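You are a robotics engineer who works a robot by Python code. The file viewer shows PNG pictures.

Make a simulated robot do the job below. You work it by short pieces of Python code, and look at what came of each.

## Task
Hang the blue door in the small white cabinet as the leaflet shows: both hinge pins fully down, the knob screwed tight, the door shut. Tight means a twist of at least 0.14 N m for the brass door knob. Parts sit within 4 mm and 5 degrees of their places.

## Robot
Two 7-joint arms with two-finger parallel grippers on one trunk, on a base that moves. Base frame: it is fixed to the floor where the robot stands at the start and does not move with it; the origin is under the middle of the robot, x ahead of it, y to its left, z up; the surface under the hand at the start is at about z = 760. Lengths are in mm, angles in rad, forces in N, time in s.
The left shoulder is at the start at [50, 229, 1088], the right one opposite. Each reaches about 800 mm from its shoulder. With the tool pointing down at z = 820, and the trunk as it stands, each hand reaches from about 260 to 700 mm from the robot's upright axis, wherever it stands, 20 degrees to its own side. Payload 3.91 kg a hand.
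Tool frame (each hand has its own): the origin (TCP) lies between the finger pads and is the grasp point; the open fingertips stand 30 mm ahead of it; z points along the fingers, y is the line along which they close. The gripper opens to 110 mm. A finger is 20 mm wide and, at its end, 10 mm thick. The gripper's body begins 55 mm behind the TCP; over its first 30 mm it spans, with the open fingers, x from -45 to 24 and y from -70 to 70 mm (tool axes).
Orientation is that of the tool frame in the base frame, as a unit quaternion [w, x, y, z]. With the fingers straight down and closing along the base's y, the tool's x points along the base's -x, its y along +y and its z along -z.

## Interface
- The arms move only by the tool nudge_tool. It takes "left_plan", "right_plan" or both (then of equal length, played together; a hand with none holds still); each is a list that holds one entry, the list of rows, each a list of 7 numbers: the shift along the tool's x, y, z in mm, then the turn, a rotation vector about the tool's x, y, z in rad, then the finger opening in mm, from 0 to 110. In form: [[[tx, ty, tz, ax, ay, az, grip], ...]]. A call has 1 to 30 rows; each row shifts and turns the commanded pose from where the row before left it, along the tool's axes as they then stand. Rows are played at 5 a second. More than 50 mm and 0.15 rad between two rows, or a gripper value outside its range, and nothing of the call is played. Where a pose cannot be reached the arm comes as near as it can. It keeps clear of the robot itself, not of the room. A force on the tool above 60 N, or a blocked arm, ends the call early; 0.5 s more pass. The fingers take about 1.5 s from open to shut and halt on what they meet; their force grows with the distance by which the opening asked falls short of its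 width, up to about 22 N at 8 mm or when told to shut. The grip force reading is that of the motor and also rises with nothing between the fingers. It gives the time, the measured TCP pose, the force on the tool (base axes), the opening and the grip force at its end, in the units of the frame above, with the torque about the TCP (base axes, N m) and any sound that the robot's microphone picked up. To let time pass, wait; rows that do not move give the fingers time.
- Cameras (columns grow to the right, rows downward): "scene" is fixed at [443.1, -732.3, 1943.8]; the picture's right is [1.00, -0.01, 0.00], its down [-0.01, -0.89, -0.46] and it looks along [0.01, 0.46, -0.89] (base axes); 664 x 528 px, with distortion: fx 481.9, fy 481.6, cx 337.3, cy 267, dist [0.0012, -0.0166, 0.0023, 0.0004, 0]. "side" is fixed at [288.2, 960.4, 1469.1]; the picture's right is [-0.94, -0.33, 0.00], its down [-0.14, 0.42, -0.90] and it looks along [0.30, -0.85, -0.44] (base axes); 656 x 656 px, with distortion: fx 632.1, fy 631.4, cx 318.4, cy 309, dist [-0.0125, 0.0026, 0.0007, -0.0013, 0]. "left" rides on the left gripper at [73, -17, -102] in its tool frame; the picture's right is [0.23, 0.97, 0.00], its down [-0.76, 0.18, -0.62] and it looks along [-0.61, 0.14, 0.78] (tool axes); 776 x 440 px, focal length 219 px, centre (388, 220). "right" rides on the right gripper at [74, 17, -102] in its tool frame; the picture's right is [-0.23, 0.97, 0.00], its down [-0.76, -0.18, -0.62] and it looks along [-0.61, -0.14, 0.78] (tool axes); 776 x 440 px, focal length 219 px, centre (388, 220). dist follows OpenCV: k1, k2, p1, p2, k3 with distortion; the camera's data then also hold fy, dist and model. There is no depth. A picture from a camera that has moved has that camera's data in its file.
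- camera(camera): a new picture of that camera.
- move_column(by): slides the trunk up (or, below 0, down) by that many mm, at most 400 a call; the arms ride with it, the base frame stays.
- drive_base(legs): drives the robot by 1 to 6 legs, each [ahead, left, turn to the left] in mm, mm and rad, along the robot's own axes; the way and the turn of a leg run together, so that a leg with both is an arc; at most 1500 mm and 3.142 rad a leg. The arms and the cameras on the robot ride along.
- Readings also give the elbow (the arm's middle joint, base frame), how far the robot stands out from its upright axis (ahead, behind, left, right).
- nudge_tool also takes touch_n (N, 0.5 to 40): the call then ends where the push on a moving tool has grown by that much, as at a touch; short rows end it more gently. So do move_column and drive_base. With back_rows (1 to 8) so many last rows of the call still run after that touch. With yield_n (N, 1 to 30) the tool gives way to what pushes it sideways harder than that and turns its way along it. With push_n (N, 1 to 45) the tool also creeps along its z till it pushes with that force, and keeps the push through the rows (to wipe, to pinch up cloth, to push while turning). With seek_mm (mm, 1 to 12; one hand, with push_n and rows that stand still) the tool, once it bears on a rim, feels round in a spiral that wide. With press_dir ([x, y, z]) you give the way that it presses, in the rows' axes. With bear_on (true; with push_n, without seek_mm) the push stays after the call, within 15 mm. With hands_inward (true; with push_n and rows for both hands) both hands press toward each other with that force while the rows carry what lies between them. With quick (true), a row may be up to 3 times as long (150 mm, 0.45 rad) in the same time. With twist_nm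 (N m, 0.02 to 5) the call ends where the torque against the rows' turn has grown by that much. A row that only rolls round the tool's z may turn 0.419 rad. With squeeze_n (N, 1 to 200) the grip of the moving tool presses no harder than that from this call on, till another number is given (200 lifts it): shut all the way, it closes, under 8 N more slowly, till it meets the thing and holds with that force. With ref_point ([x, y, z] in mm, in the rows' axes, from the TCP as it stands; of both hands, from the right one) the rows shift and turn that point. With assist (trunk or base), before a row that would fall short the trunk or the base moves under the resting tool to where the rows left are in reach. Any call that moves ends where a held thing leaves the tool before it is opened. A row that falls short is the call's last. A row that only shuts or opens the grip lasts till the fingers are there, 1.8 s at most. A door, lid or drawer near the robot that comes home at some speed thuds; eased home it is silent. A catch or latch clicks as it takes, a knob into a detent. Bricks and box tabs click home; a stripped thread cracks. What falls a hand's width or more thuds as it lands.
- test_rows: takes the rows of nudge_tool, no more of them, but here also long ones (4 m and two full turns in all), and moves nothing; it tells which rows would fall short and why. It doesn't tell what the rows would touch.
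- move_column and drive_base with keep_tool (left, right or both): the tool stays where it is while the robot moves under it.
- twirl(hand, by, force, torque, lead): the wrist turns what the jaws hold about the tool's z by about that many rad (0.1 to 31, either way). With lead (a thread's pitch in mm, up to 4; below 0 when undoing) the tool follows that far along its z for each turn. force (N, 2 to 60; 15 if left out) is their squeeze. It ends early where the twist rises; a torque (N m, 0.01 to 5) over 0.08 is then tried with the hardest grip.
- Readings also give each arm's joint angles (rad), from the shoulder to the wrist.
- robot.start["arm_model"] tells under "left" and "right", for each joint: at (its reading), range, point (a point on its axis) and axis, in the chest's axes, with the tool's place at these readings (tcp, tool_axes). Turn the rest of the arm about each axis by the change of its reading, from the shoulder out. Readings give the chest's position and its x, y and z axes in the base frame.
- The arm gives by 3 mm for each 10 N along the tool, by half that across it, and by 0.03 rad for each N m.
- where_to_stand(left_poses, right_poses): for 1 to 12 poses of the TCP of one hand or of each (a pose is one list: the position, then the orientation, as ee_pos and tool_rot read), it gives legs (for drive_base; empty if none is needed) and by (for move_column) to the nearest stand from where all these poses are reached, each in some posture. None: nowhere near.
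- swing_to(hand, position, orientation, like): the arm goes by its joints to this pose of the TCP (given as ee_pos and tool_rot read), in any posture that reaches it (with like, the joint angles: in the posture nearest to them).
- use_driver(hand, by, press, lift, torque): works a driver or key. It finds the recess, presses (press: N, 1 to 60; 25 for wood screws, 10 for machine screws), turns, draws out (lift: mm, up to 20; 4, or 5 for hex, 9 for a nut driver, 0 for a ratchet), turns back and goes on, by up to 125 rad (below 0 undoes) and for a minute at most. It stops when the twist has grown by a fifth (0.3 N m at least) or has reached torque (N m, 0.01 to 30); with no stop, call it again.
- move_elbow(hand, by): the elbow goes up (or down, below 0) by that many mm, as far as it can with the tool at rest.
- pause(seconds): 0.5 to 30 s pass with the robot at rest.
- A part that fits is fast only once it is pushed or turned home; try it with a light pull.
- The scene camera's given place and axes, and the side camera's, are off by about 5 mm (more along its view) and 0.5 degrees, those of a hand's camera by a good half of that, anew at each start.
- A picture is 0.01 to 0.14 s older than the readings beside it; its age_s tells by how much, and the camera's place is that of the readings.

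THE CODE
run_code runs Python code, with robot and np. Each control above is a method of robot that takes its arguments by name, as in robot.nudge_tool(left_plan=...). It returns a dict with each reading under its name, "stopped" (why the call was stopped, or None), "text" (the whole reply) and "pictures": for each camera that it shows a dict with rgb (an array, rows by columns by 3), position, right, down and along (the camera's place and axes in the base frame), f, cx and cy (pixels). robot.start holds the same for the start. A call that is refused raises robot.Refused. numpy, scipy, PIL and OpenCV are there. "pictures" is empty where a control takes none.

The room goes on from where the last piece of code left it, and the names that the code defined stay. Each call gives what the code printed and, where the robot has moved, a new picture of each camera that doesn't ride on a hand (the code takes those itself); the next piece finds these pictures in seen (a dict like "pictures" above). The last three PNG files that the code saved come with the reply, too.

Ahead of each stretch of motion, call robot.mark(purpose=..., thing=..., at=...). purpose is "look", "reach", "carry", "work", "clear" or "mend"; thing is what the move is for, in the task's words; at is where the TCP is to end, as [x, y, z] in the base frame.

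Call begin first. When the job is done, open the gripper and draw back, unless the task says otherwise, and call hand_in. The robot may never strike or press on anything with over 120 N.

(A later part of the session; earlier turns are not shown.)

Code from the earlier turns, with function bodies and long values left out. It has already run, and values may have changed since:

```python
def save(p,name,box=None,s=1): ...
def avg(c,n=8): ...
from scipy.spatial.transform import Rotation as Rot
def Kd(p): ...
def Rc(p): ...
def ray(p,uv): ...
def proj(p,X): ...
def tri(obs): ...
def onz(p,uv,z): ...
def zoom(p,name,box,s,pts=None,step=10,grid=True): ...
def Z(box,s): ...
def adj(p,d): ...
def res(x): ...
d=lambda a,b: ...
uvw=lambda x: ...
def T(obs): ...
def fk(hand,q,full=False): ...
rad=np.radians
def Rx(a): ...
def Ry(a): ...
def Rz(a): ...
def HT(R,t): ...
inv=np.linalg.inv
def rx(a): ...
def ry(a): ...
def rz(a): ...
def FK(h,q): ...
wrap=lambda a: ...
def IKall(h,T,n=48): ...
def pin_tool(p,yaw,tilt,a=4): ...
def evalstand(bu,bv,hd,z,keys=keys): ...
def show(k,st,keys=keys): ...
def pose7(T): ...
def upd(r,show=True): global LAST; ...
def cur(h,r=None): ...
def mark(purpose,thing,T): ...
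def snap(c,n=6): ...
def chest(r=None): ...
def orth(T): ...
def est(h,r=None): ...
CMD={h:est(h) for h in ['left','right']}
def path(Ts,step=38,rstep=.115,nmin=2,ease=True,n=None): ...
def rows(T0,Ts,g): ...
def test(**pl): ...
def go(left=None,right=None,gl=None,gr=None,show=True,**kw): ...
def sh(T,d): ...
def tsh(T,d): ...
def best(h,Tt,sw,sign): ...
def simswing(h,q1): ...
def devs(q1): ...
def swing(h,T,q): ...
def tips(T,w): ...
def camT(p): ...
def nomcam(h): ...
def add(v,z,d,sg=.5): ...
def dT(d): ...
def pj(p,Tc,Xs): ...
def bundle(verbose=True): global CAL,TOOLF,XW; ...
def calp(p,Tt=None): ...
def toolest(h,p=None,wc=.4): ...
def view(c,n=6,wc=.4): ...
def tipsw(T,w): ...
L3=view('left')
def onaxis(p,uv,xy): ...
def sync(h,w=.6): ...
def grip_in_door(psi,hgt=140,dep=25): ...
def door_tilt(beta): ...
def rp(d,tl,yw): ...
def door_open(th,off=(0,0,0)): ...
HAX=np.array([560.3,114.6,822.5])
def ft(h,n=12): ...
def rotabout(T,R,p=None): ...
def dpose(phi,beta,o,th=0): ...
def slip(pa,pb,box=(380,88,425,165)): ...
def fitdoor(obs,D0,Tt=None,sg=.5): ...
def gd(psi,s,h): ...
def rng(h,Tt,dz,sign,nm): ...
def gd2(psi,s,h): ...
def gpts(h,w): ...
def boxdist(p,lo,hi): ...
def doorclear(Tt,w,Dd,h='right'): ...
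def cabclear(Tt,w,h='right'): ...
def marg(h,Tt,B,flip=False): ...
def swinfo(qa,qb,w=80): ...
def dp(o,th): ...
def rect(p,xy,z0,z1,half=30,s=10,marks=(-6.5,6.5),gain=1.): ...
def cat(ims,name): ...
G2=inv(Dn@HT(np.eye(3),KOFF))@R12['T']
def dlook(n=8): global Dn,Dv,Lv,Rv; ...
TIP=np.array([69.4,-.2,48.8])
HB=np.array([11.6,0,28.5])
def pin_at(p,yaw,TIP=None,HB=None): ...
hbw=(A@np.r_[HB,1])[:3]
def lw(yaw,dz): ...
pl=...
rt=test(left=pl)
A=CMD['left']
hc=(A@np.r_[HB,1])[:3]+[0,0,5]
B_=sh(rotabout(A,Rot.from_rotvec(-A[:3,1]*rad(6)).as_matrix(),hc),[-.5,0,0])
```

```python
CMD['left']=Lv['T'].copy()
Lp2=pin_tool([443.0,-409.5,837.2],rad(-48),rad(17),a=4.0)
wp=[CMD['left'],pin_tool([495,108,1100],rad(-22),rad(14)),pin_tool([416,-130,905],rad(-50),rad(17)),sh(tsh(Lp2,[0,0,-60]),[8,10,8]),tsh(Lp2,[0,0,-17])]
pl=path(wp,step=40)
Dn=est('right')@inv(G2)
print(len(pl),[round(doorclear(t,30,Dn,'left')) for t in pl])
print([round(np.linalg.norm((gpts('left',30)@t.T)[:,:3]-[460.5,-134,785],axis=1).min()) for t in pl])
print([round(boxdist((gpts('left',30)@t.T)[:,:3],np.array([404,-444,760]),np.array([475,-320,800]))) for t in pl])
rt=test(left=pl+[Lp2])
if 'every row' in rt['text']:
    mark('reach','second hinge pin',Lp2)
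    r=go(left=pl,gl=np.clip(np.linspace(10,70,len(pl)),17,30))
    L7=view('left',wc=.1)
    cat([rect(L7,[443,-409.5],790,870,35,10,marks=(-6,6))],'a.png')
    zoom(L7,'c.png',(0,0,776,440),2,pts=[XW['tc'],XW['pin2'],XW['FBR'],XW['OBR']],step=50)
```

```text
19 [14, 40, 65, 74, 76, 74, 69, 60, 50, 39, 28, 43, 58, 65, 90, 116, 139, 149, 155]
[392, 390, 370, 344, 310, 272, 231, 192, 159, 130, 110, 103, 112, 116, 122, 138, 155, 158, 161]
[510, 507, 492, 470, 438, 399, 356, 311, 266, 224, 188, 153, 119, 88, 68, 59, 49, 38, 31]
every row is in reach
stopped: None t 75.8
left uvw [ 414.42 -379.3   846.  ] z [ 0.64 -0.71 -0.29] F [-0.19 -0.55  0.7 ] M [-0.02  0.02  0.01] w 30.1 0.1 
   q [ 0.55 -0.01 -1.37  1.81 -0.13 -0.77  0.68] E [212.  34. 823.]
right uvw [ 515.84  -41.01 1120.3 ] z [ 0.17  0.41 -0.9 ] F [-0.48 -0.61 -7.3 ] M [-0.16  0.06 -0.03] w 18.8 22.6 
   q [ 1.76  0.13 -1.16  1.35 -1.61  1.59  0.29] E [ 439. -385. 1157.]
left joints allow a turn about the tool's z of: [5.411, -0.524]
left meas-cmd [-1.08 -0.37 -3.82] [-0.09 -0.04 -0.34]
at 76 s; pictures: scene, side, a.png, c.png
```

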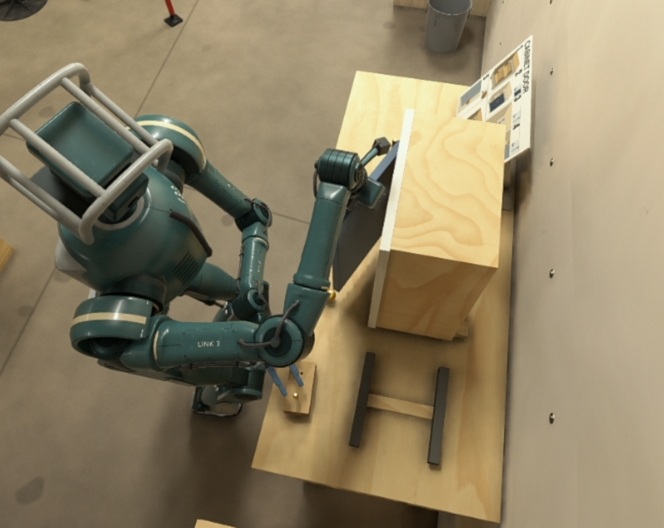

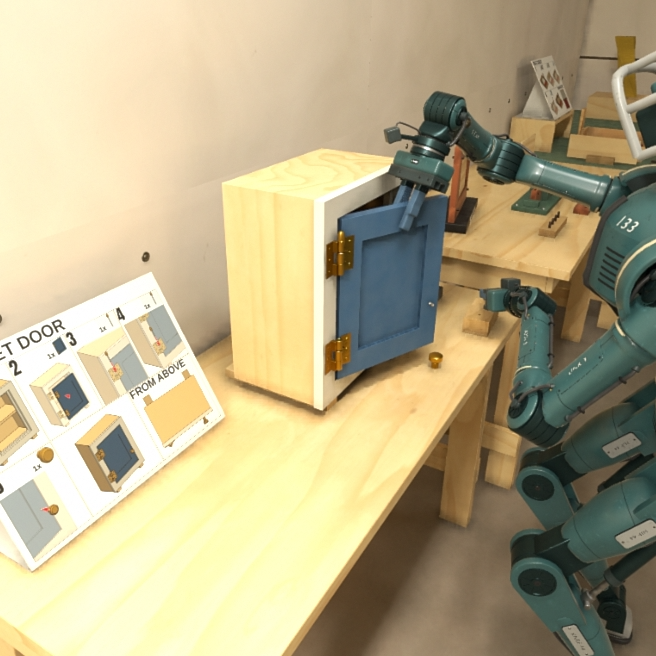

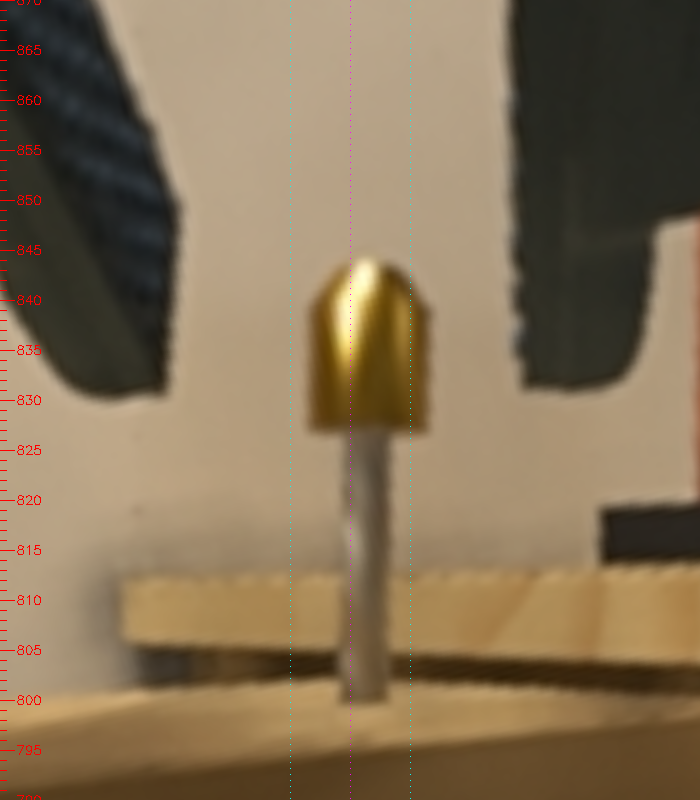

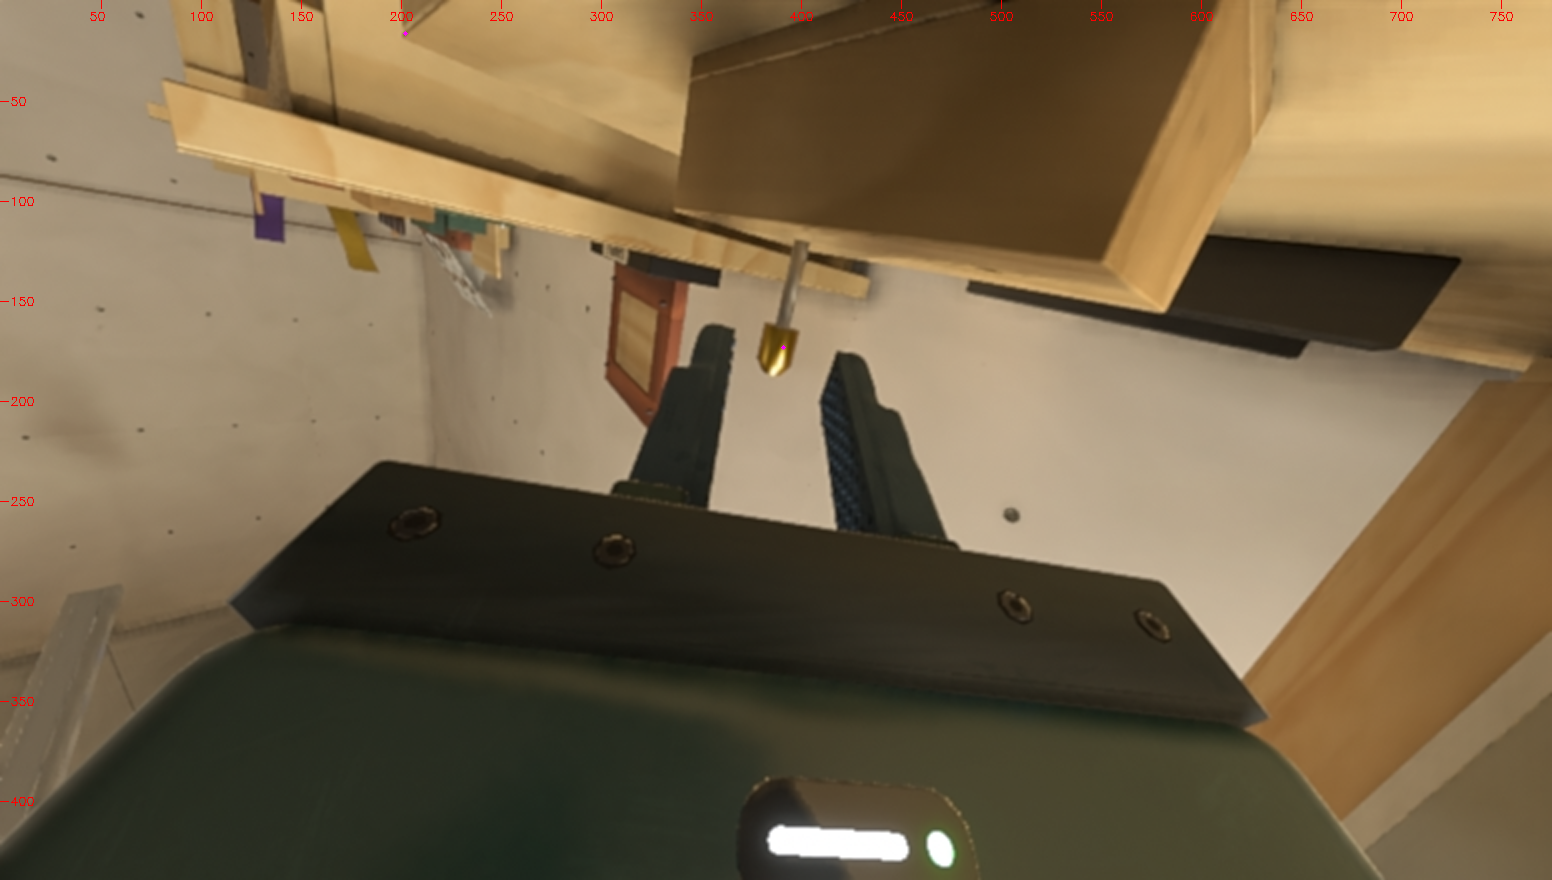

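```python
Sv=view('scene');p2=np.array([441.75,-410.9,0])
zoom(Sv,'b.png',(260,355,325,420),14,pts=[p2+[0,0,837.5],p2+[0,0,826.7]]+tipsw(L7['T'],30))
L3c=calp(L3['raw'],TOOLF['L3'])
cat([rect(L7,p2,815,850,12,25,marks=(-6,6)),rect(L3c,XW['pin1'],815,850,12,25,marks=(-6,6))],'a.png')
```

```text
at 76 s; pictures: b.png, a.png
```

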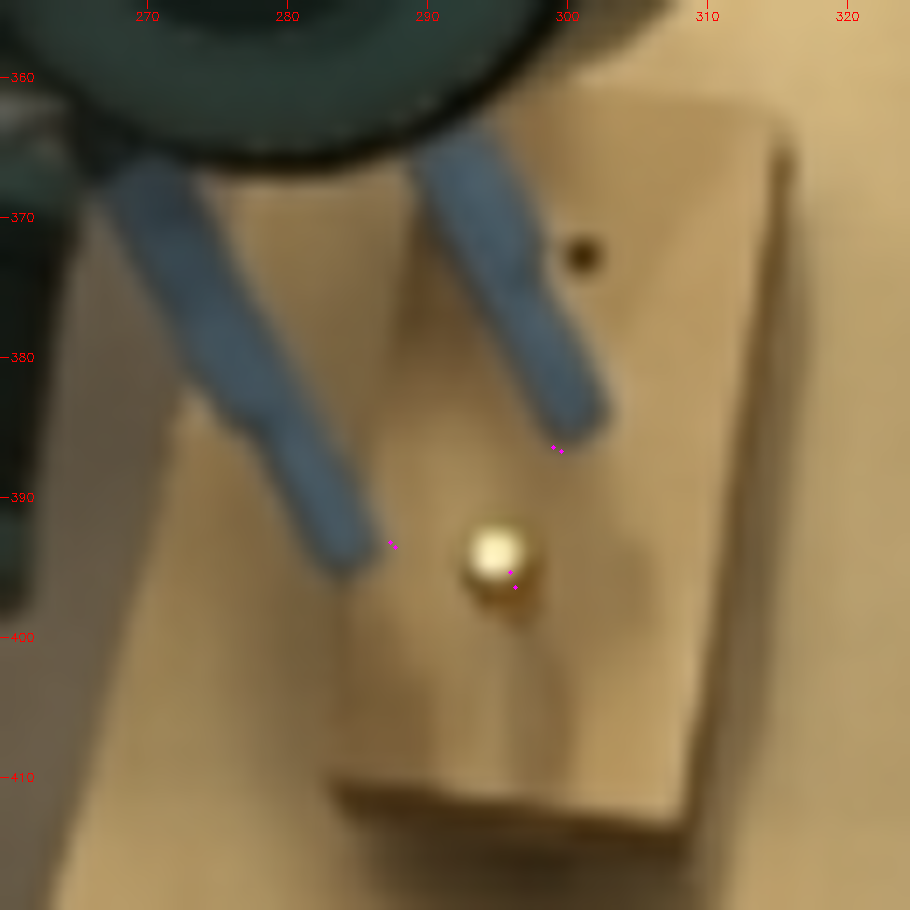

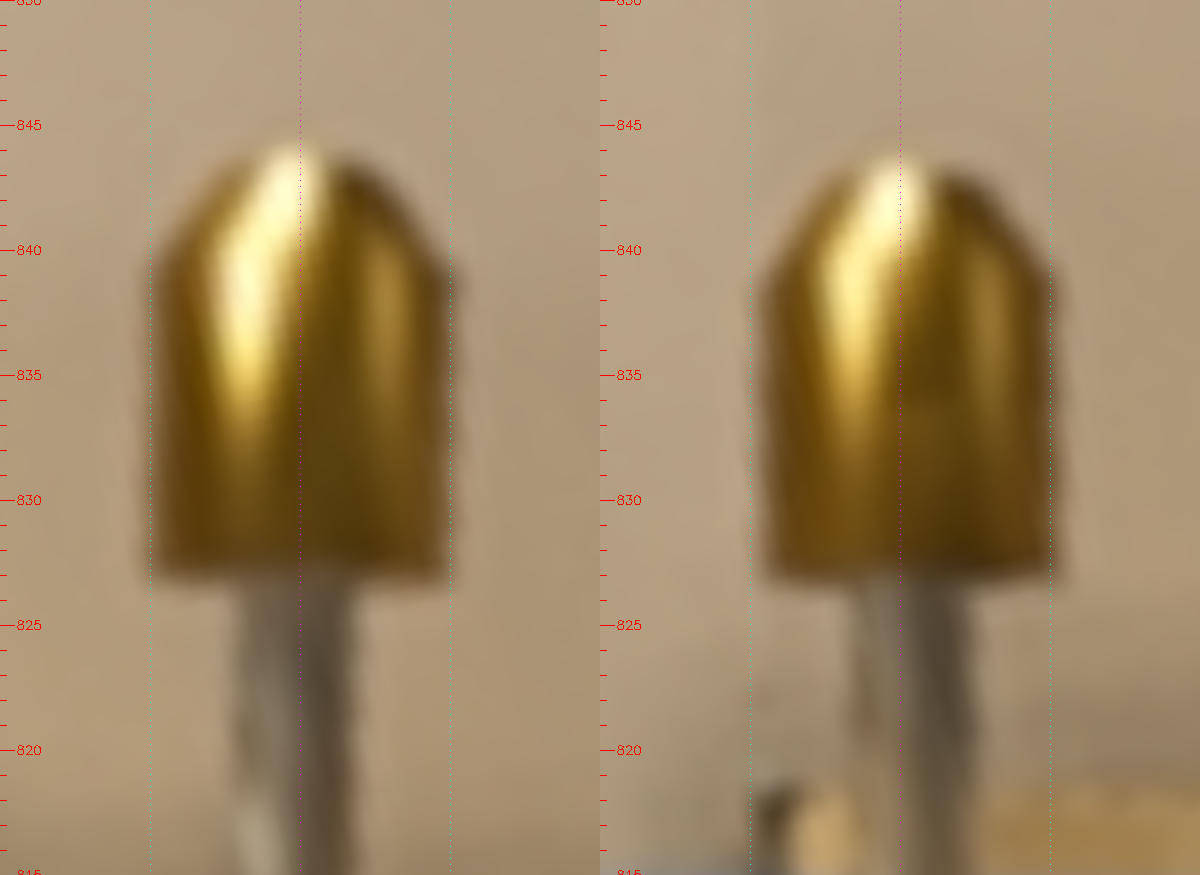

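```python
CMD['left']=L7['T'].copy()
Lp2=pin_tool([441.45,-410.5,837.4],rad(-48),rad(17),a=4.0)
pl=path([CMD['left'],Lp2],n=3)+[Lp2,Lp2]
go(left=pl,gl=[30,26,22,22,0])
L8=view('left',wc=.2);Sv=view('scene')
print(inv(L8['T'])@[441.45,-410.5,826.7,1])
zoom(Sv,'b.png',(260,355,325,420),12,pts=[p2+[0,0,837.5]]+tipsw(L8['T'],11))
cat([rect(L8,p2,795,860,20,14,marks=(-6,6))],'a.png')
```

```text
stopped: None t 77.5
left uvw [ 426.14 -391.75  846.8 ] z [ 0.64 -0.71 -0.29] F [ 0.19  0.55 -0.3 ] M [-0.01  0.04  0.03] w 11.0 22.3 
   q [ 0.56 -0.05 -1.36  1.74 -0.12 -0.76  0.68] E [219.  22. 830.]
right uvw [ 515.84  -41.01 1120.3 ] z [ 0.17  0.41 -0.9 ] F [ 0.36 -0.23 -7.5 ] M [-0.15  0.05  0.02] w 18.8 22.1 
   q [ 1.76  0.13 -1.16  1.35 -1.61  1.59  0.29] E [ 439. -385. 1157.]
left joints allow a turn about the tool's z of: [5.236, -0.349]
left meas-cmd [1.09 0.26 1.87] [-0.14 -0.05 -0.04]
[11.84 -0.65 29.37  1.  ]
at 78 s; pictures: scene, side, b.png, a.png
```

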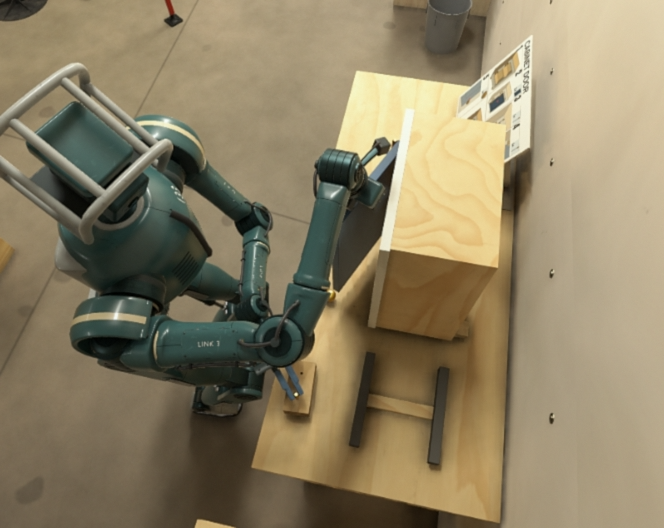

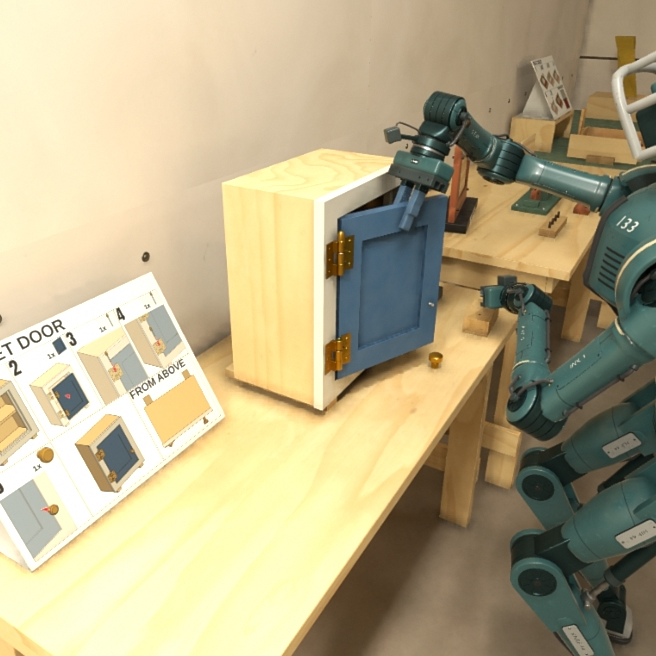

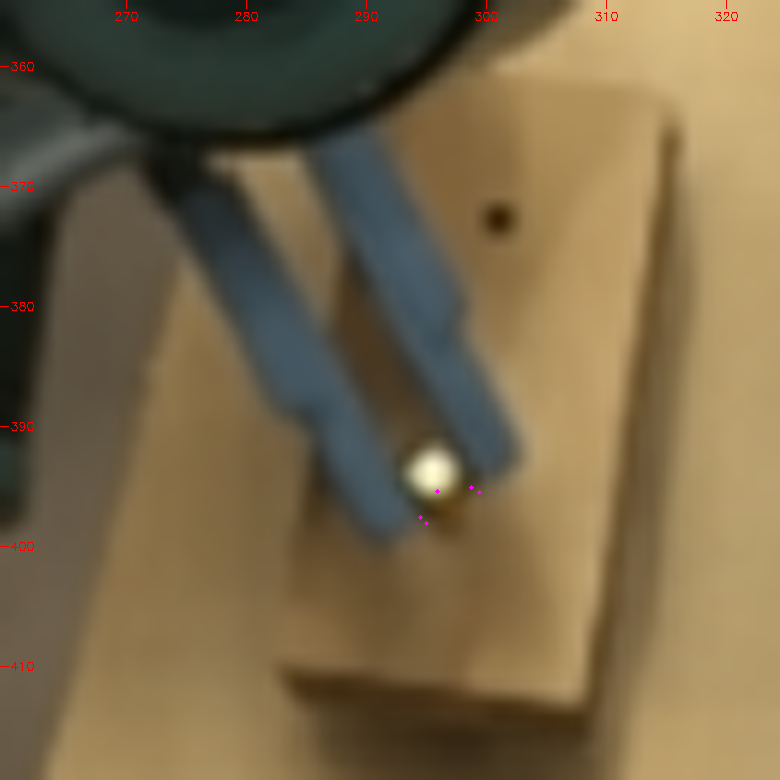

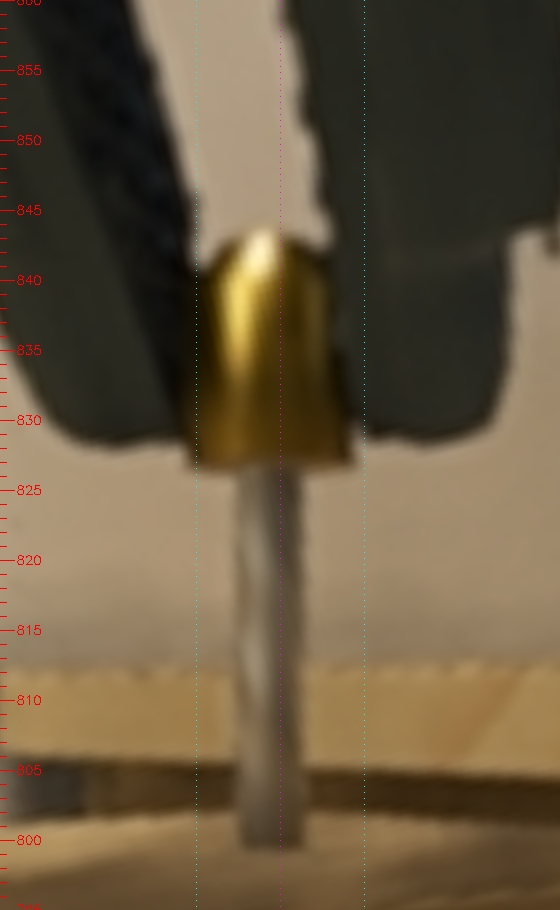

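```python
CMD['left']=L8['T'].copy();A=CMD['left']
HB=np.array([11.9,0,29.3]);TIP=HB+61.2*np.array([np.cos(rad(17)),0,np.sin(rad(17))])
pl=[sh(A,[0,0,d]) for d in (5,16,30,46)]
Ll=pin_at([540,118.5,921],-11.5)
pl+=path([pl[-1],sh(A,[-6,25,85]),pin_at([412,-130,885],-48),pin_at([470,85,917],-22),Ll],ease=True)[1:]
print(len(pl),[round(doorclear(t,12,Dn,'left')) for t in pl]);r=test(left=pl+[pin_at([560,114.6,855],-11.5)])
if 'every row' in r['text']:
    mark('carry','second hinge pin',pin_at([560,114.6,855],-11.5))
    go(left=pl)
    k1,k2=dlook();Sv=view('scene');tp=(Lv['T']@np.r_[TIP,1])[:3];print(tp)
    cat([rect(Lv,tp,890,1010,20,10,gain=1.3,marks=(-2.5,2.5)),rect(Dv,tp,890,1010,20,10,marks=(-2.5,2.5)),rect(Sv,tp,890,1010,20,10,marks=(-2.5,2.5))],'a.png')
    cat([rect(Lv,HAX,835,955,25,10,gain=1.3,marks=(-6,6)),rect(Dv,HAX,835,955,25,10,marks=(-6,6))],'b.png')
```

```text
21 [162, 162, 162, 161, 146, 126, 106, 85, 63, 58, 55, 38, 48, 60, 70, 76, 79, 76, 56, 34, 21]
every row is in reach
stopped: None t 82.3
left uvw [ 512.16  122.44 1003.6 ] z [ 0.94 -0.18 -0.3 ] F [-0.32 -1.4  -0.7 ] M [ 0.01 -0.02  0.  ] w 11.0 22.4 
   q [ 0.77  1.18 -0.75  2.17  0.64 -0.67  0.76] E [  90.  316. 1010.]
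right uvw [ 515.82  -40.91 1120.3 ] z [ 0.17  0.41 -0.9 ] F [ 0.57  0.22 -7.5 ] M [-0.14  0.06 -0.02] w 18.8 22.0 
   q [ 1.76  0.13 -1.16  1.35 -1.61  1.59  0.29] E [ 439. -385. 1157.]
left joints allow a turn about the tool's z of: [4.887, -3.665]
left meas-cmd [-4.18 -0.96  1.07] [-0.06  0.26  0.39]
K1 [ 561.36  116.27 1075.37] K2 [561.77 117.54 886.38] [ 0.38 -0.12 -0.05]
[536.06 117.88 921.96]
at 82 s; pictures: scene, side, a.png, b.png
```

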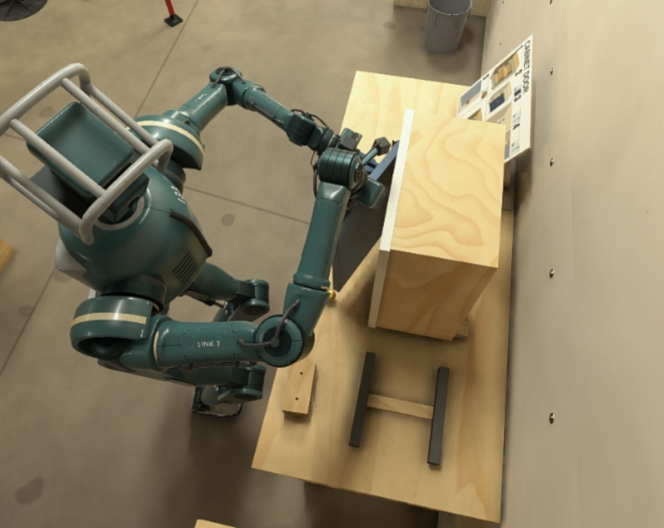

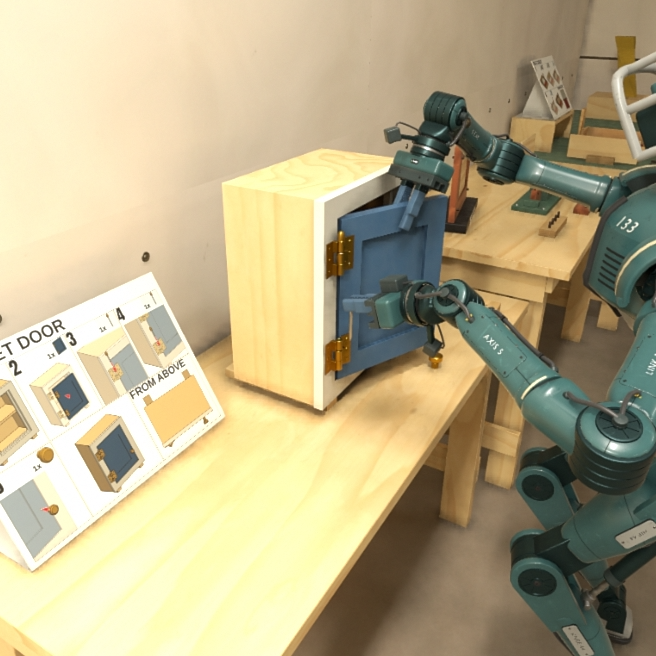

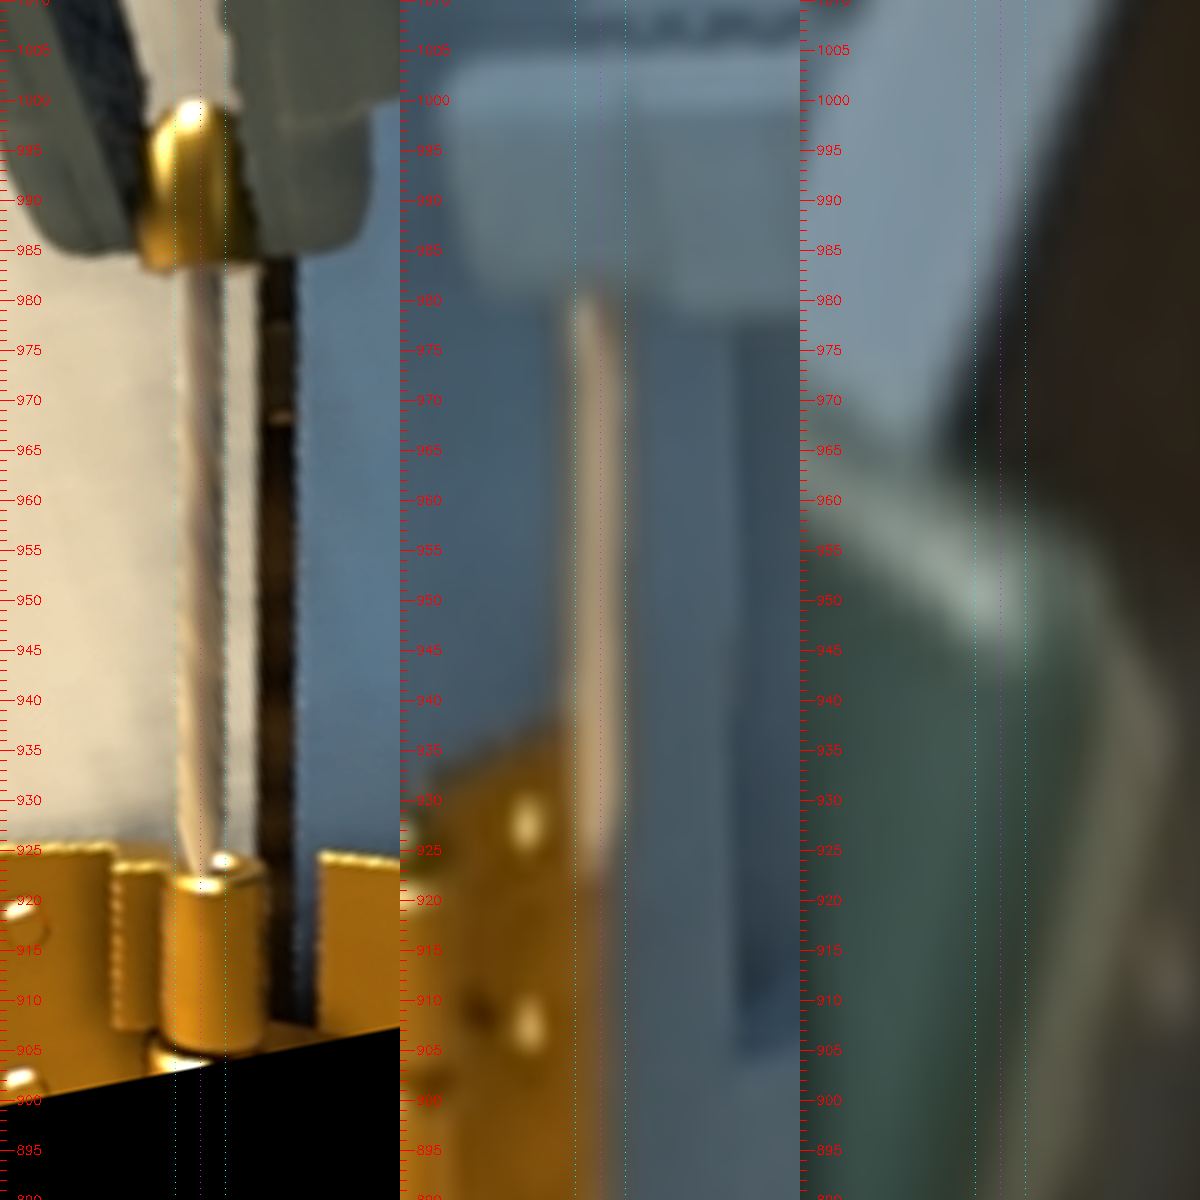

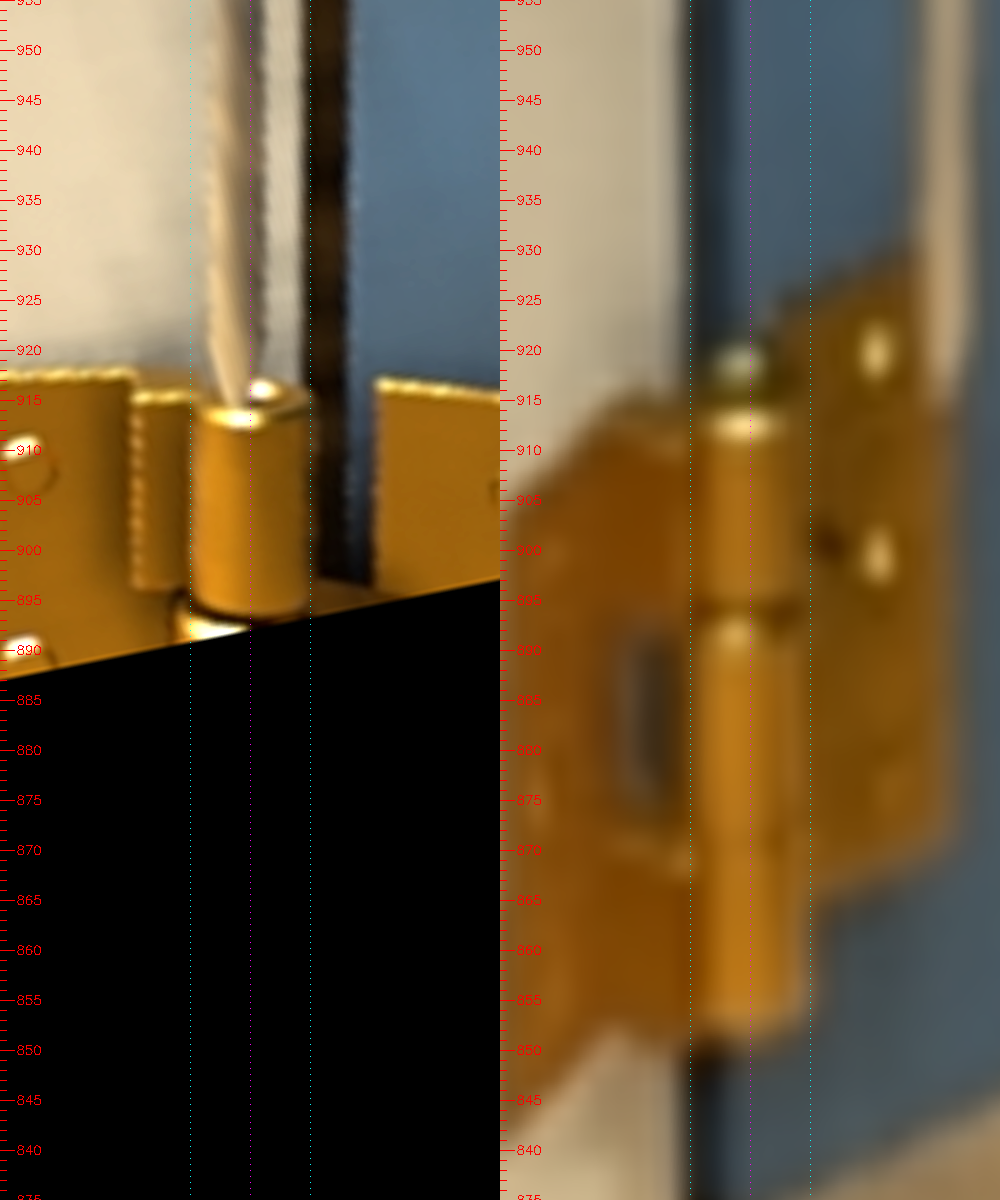

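```python
CMD['left']=Lv['T'].copy()
Ll=pin_at([560.4,114.6,919],-11.5)
tr=sh(rotabout(CMD['right'],Rot.from_rotvec(rad(np.array([-.48,-.18,0]))).as_matrix(),[560.3,114.6,1075]),[0,-.35,0])
pl=path([CMD['left'],Ll],n=5)+[Ll];pr_=path([CMD['right'],tr],n=5)+[tr]
go(left=pl,right=pr_)
k1,k2=dlook();tp=(Lv['T']@np.r_[TIP,1])[:3];print(tp)
cat([rect(Lv,HAX,850,1005,25,8,gain=1.3,marks=(-6,6)),rect(Dv,HAX,850,1005,25,8,marks=(-6,6))],'b.png')
```

```text
stopped: None t 83.8
left uvw [ 535.62  119.72 1000.8 ] z [ 0.94 -0.19 -0.29] F [-0.7   0.88  0.  ] M [ 0.01 -0.04  0.  ] w 11.0 22.4 
   q [ 0.81  1.1  -0.78  2.09  0.63 -0.68  0.71] E [107. 310. 993.]
right uvw [ 515.21  -40.94 1121.9 ] z [ 0.18  0.4  -0.9 ] F [-0.08  0.39 -7.7 ] M [-0.08  0.05 -0.02] w 18.8 21.9 
   q [ 1.77  0.12 -1.16  1.34 -1.61  1.6   0.29] E [ 441. -384. 1155.]
left joints allow a turn about the tool's z of: [5.061, -3.665]
right joints allow a turn about the tool's z of: [2.618, -3.142]
left meas-cmd [-0.93 -0.03 -0.14] [ 0.08 -0.15  0.22]
right meas-cmd [-0.52  0.66 -0.7 ] [ 0.01  0.26 -0.04]
K1 [ 561.35  115.79 1075.11] K2 [562.32 115.4  886.11] [-0.12 -0.29  0.03]
[560.03 114.79 919.06]
at 84 s; pictures: scene, side, b.png
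```

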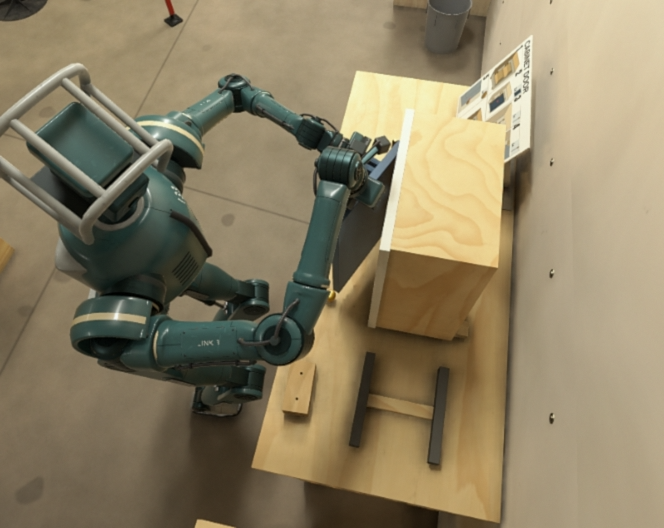

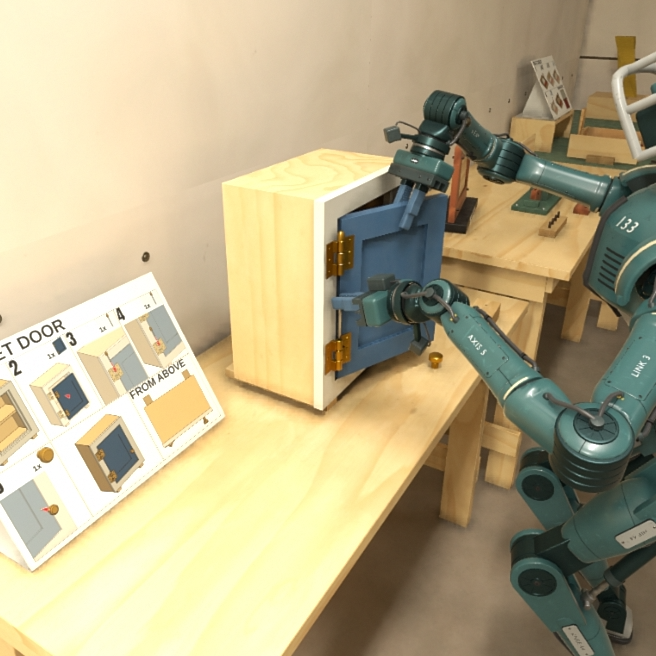

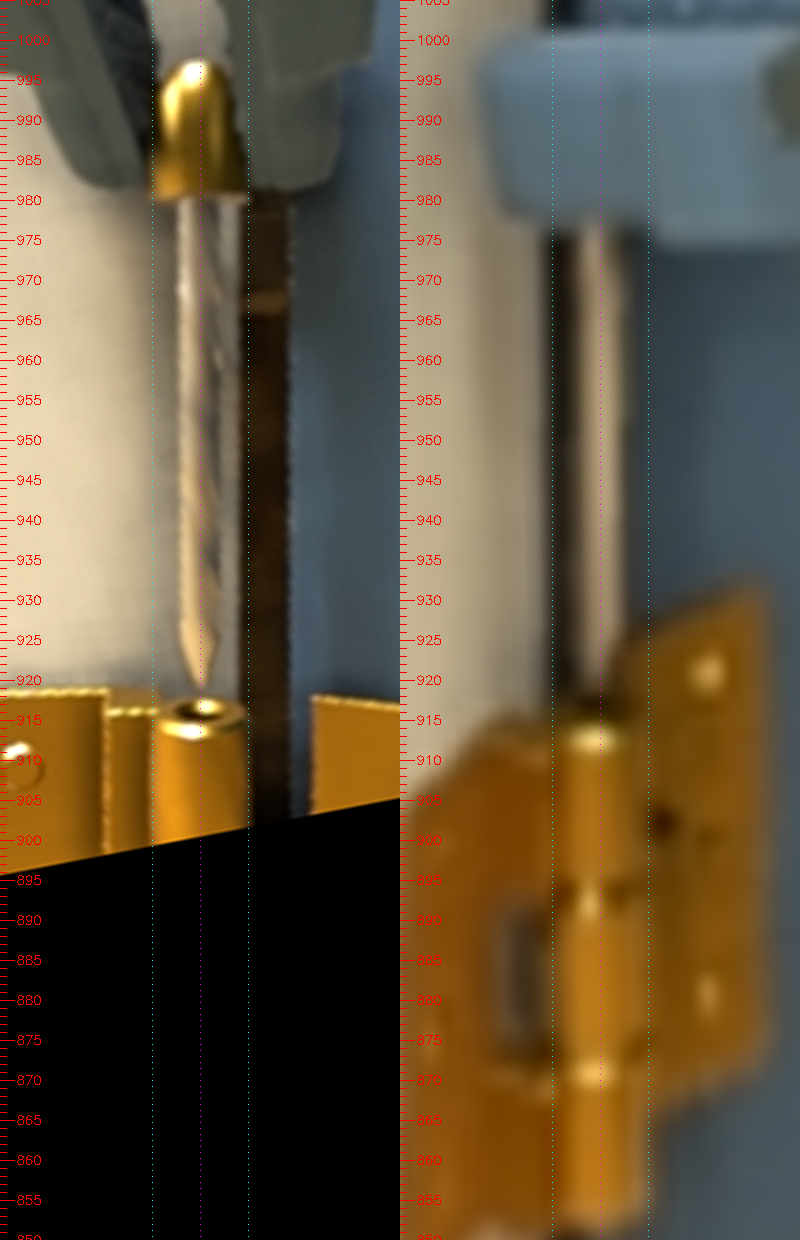

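```python
A=sh(CMD['left'],[.5,0,0])
mark('work','lower hinge pin',sh(A,[0,0,-64]))
pl=[sh(A,[0,0,-d]) for d in [2,4,7,10,14,18,21,24,27,31,35,39,42,45,48,51,54,57,59.5,61.5,63,64]]
r=go(left=pl,touch_n=7)
k1,k2=dlook();print('tip',Lv['T']@np.r_[TIP,1],'hb',Lv['T']@np.r_[HB,1])
cat([rect(Lv,HAX,845,985,25,9,gain=1.3,marks=(-6,6)),rect(Dv,HAX,845,985,25,9,marks=(-6,6))],'a.png')
```

```text
stopped: stopped in row 4 (left hand): the force on the tool changed by as much as was asked; the commanded pose now lies on the row's line, as far along as the tool got t 85.1
left uvw [537.76 119.76 995.9 ] z [ 0.94 -0.19 -0.3 ] F [-2.4   0.72 -2.3 ] M [0.01 0.07 0.03] w 11.0 22.1 
   q [ 0.8   1.1  -0.79  2.08  0.64 -0.66  0.69] E [108. 308. 991.]
right uvw [ 515.33  -41.02 1121.9 ] z [ 0.18  0.4  -0.9 ] F [-0.33  0.13 -7.1 ] M [-0.11  0.08  0.02] w 18.8 22.5 
   q [ 1.77  0.12 -1.16  1.34 -1.61  1.6   0.29] E [ 441. -382. 1154.]
left joints allow a turn about the tool's z of: [5.061, -3.665]
stopped in row 4 (left hand): the force on the tool changed by as much as was asked; the commanded pose now lies on the row's line, as far along as the tool got
left meas-cmd [ 0.1   0.52 59.18] [ 0.12  0.19 -0.05]
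K1 [ 561.7   115.61 1075.3 ] K2 [562.78 115.42 886.3 ] [-0.06 -0.33 -0.03]
tip [560.79 115.47 914.05   1.  ] hb [560.99 115.35 975.25   1.  ]
at 85 s; pictures: scene, side, a.png
```

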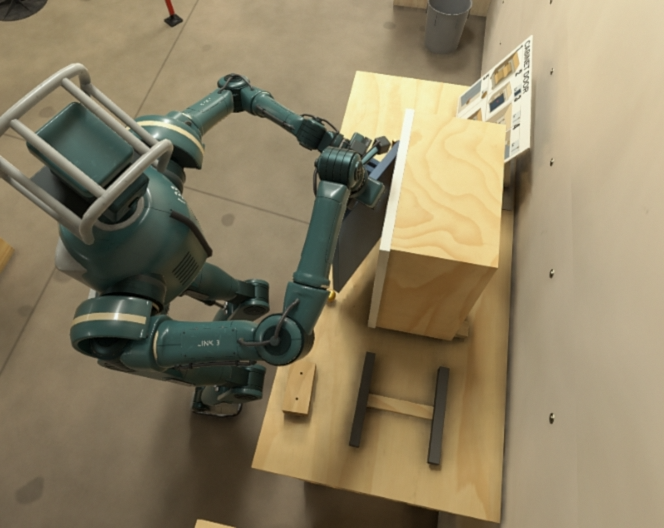

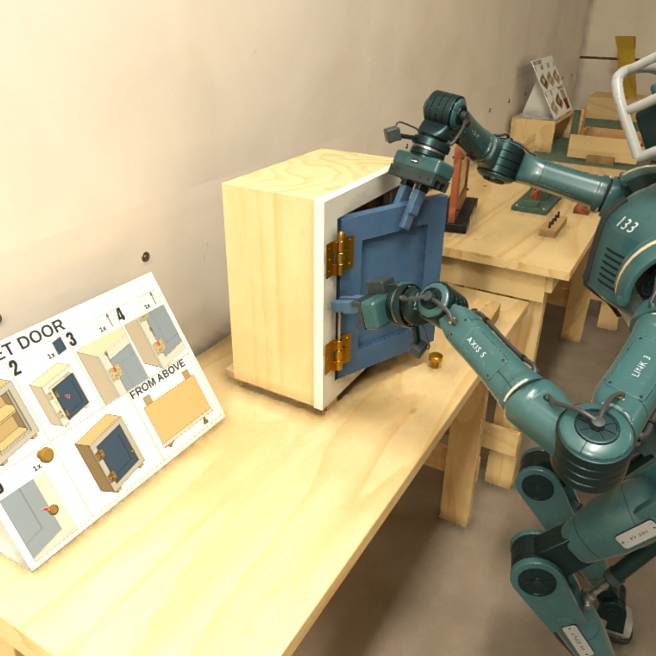

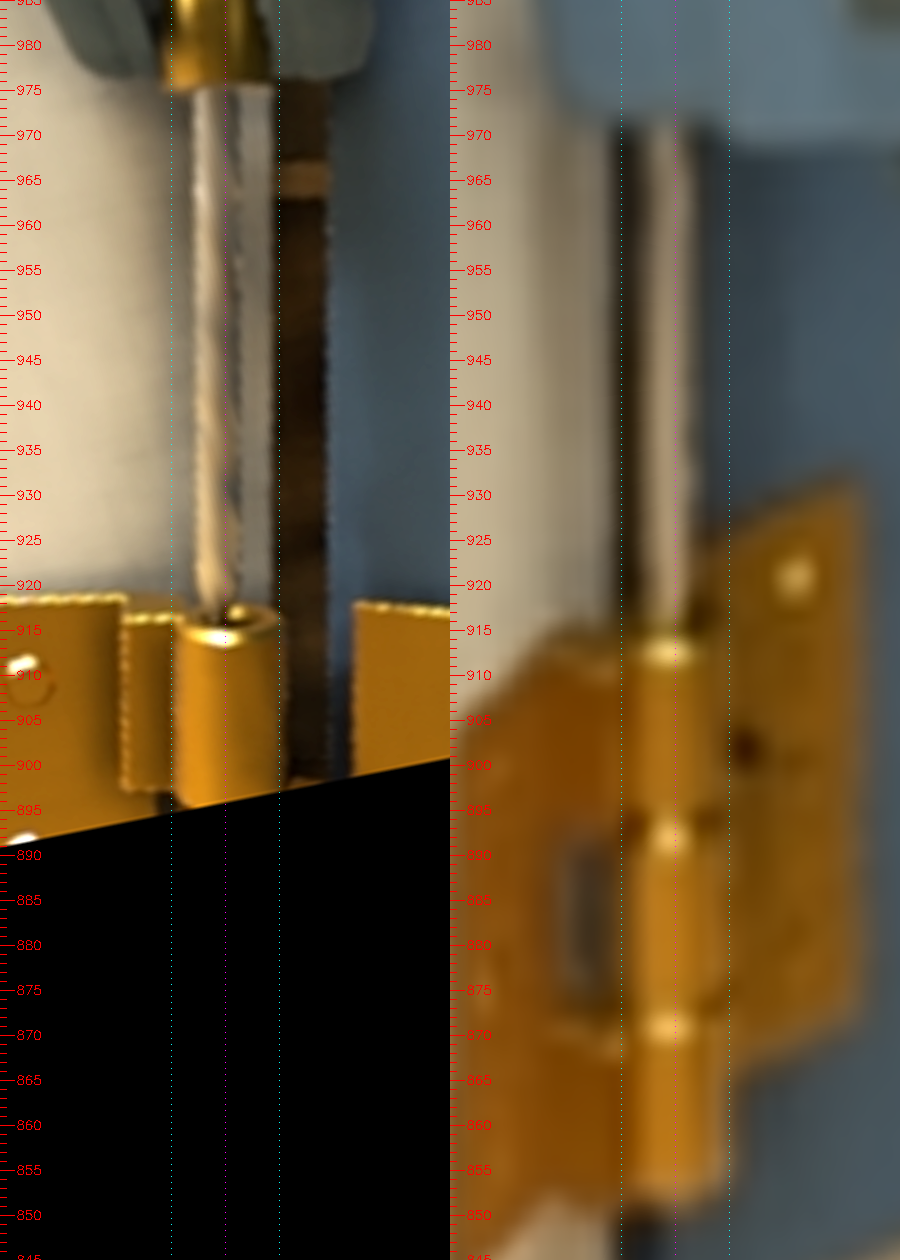

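```python
A=CMD['left'];tpw=(A@np.r_[TIP,1])[:3]
def lw(d,k):
    lean=.6*k*np.clip(1-d/40,0,1)
    return sh(rotabout(A,Ry(-rad(lean))@Rz(rad(2*k)),tpw),[-1.5*k,-1.1*k,-d])
pl=[lw(.3,.6),lw(1.5,1)]+[lw(d,1) for d in [4,7,10,13,16,19,22,26,30,34,37,40,43,46,49,52,54.5,56.5,58]]
r=go(left=pl,touch_n=8)
k1,k2=dlook();print('tip',Lv['T']@np.r_[TIP,1],'hb',Lv['T']@np.r_[HB,1])
cat([rect(Lv,HAX,845,985,25,9,gain=1.3,marks=(-6,6)),rect(Dv,HAX,845,985,25,9,marks=(-6,6))],'a.png')
```

```text
stopped: stopped in row 20 (left hand): the force on the tool changed by as much as was asked; the commanded pose now lies on the row's line, as far along as the tool got t 89.6
left uvw [537.05 118.28 947.  ] z [ 0.95 -0.15 -0.29] F [ 2.07 -0.59 -2.6 ] M [-0.   -0.04  0.01] w 11.0 22.3 
   q [ 0.64  1.04 -0.75  2.07  0.41 -0.63  0.8 ] E [102. 302. 962.]
right uvw [ 515.65  -41.05 1121.8 ] z [ 0.18  0.4  -0.9 ] F [ 0.3  -0.45 -6.5 ] M [-0.07  0.15  0.04] w 18.8 22.2 
   q [ 1.76  0.12 -1.16  1.34 -1.61  1.6   0.29] E [ 440. -383. 1154.]
left joints allow a turn about the tool's z of: [5.236, -3.491]
stopped in row 20 (left hand): the force on the tool changed by as much as was asked; the commanded pose now lies on the row's line, as far along as the tool got
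left meas-cmd [1.07 0.09 9.54] [-0.06 -0.56  0.26]
K1 [ 561.62  115.87 1075.6 ] K2 [562.26 115.86 886.6 ] [-0.   -0.19 -0.01]
tip [561.26 114.6  866.24   1.  ] hb [560.87 114.49 927.44   1.  ]
at 90 s; pictures: scene, side, a.png
```

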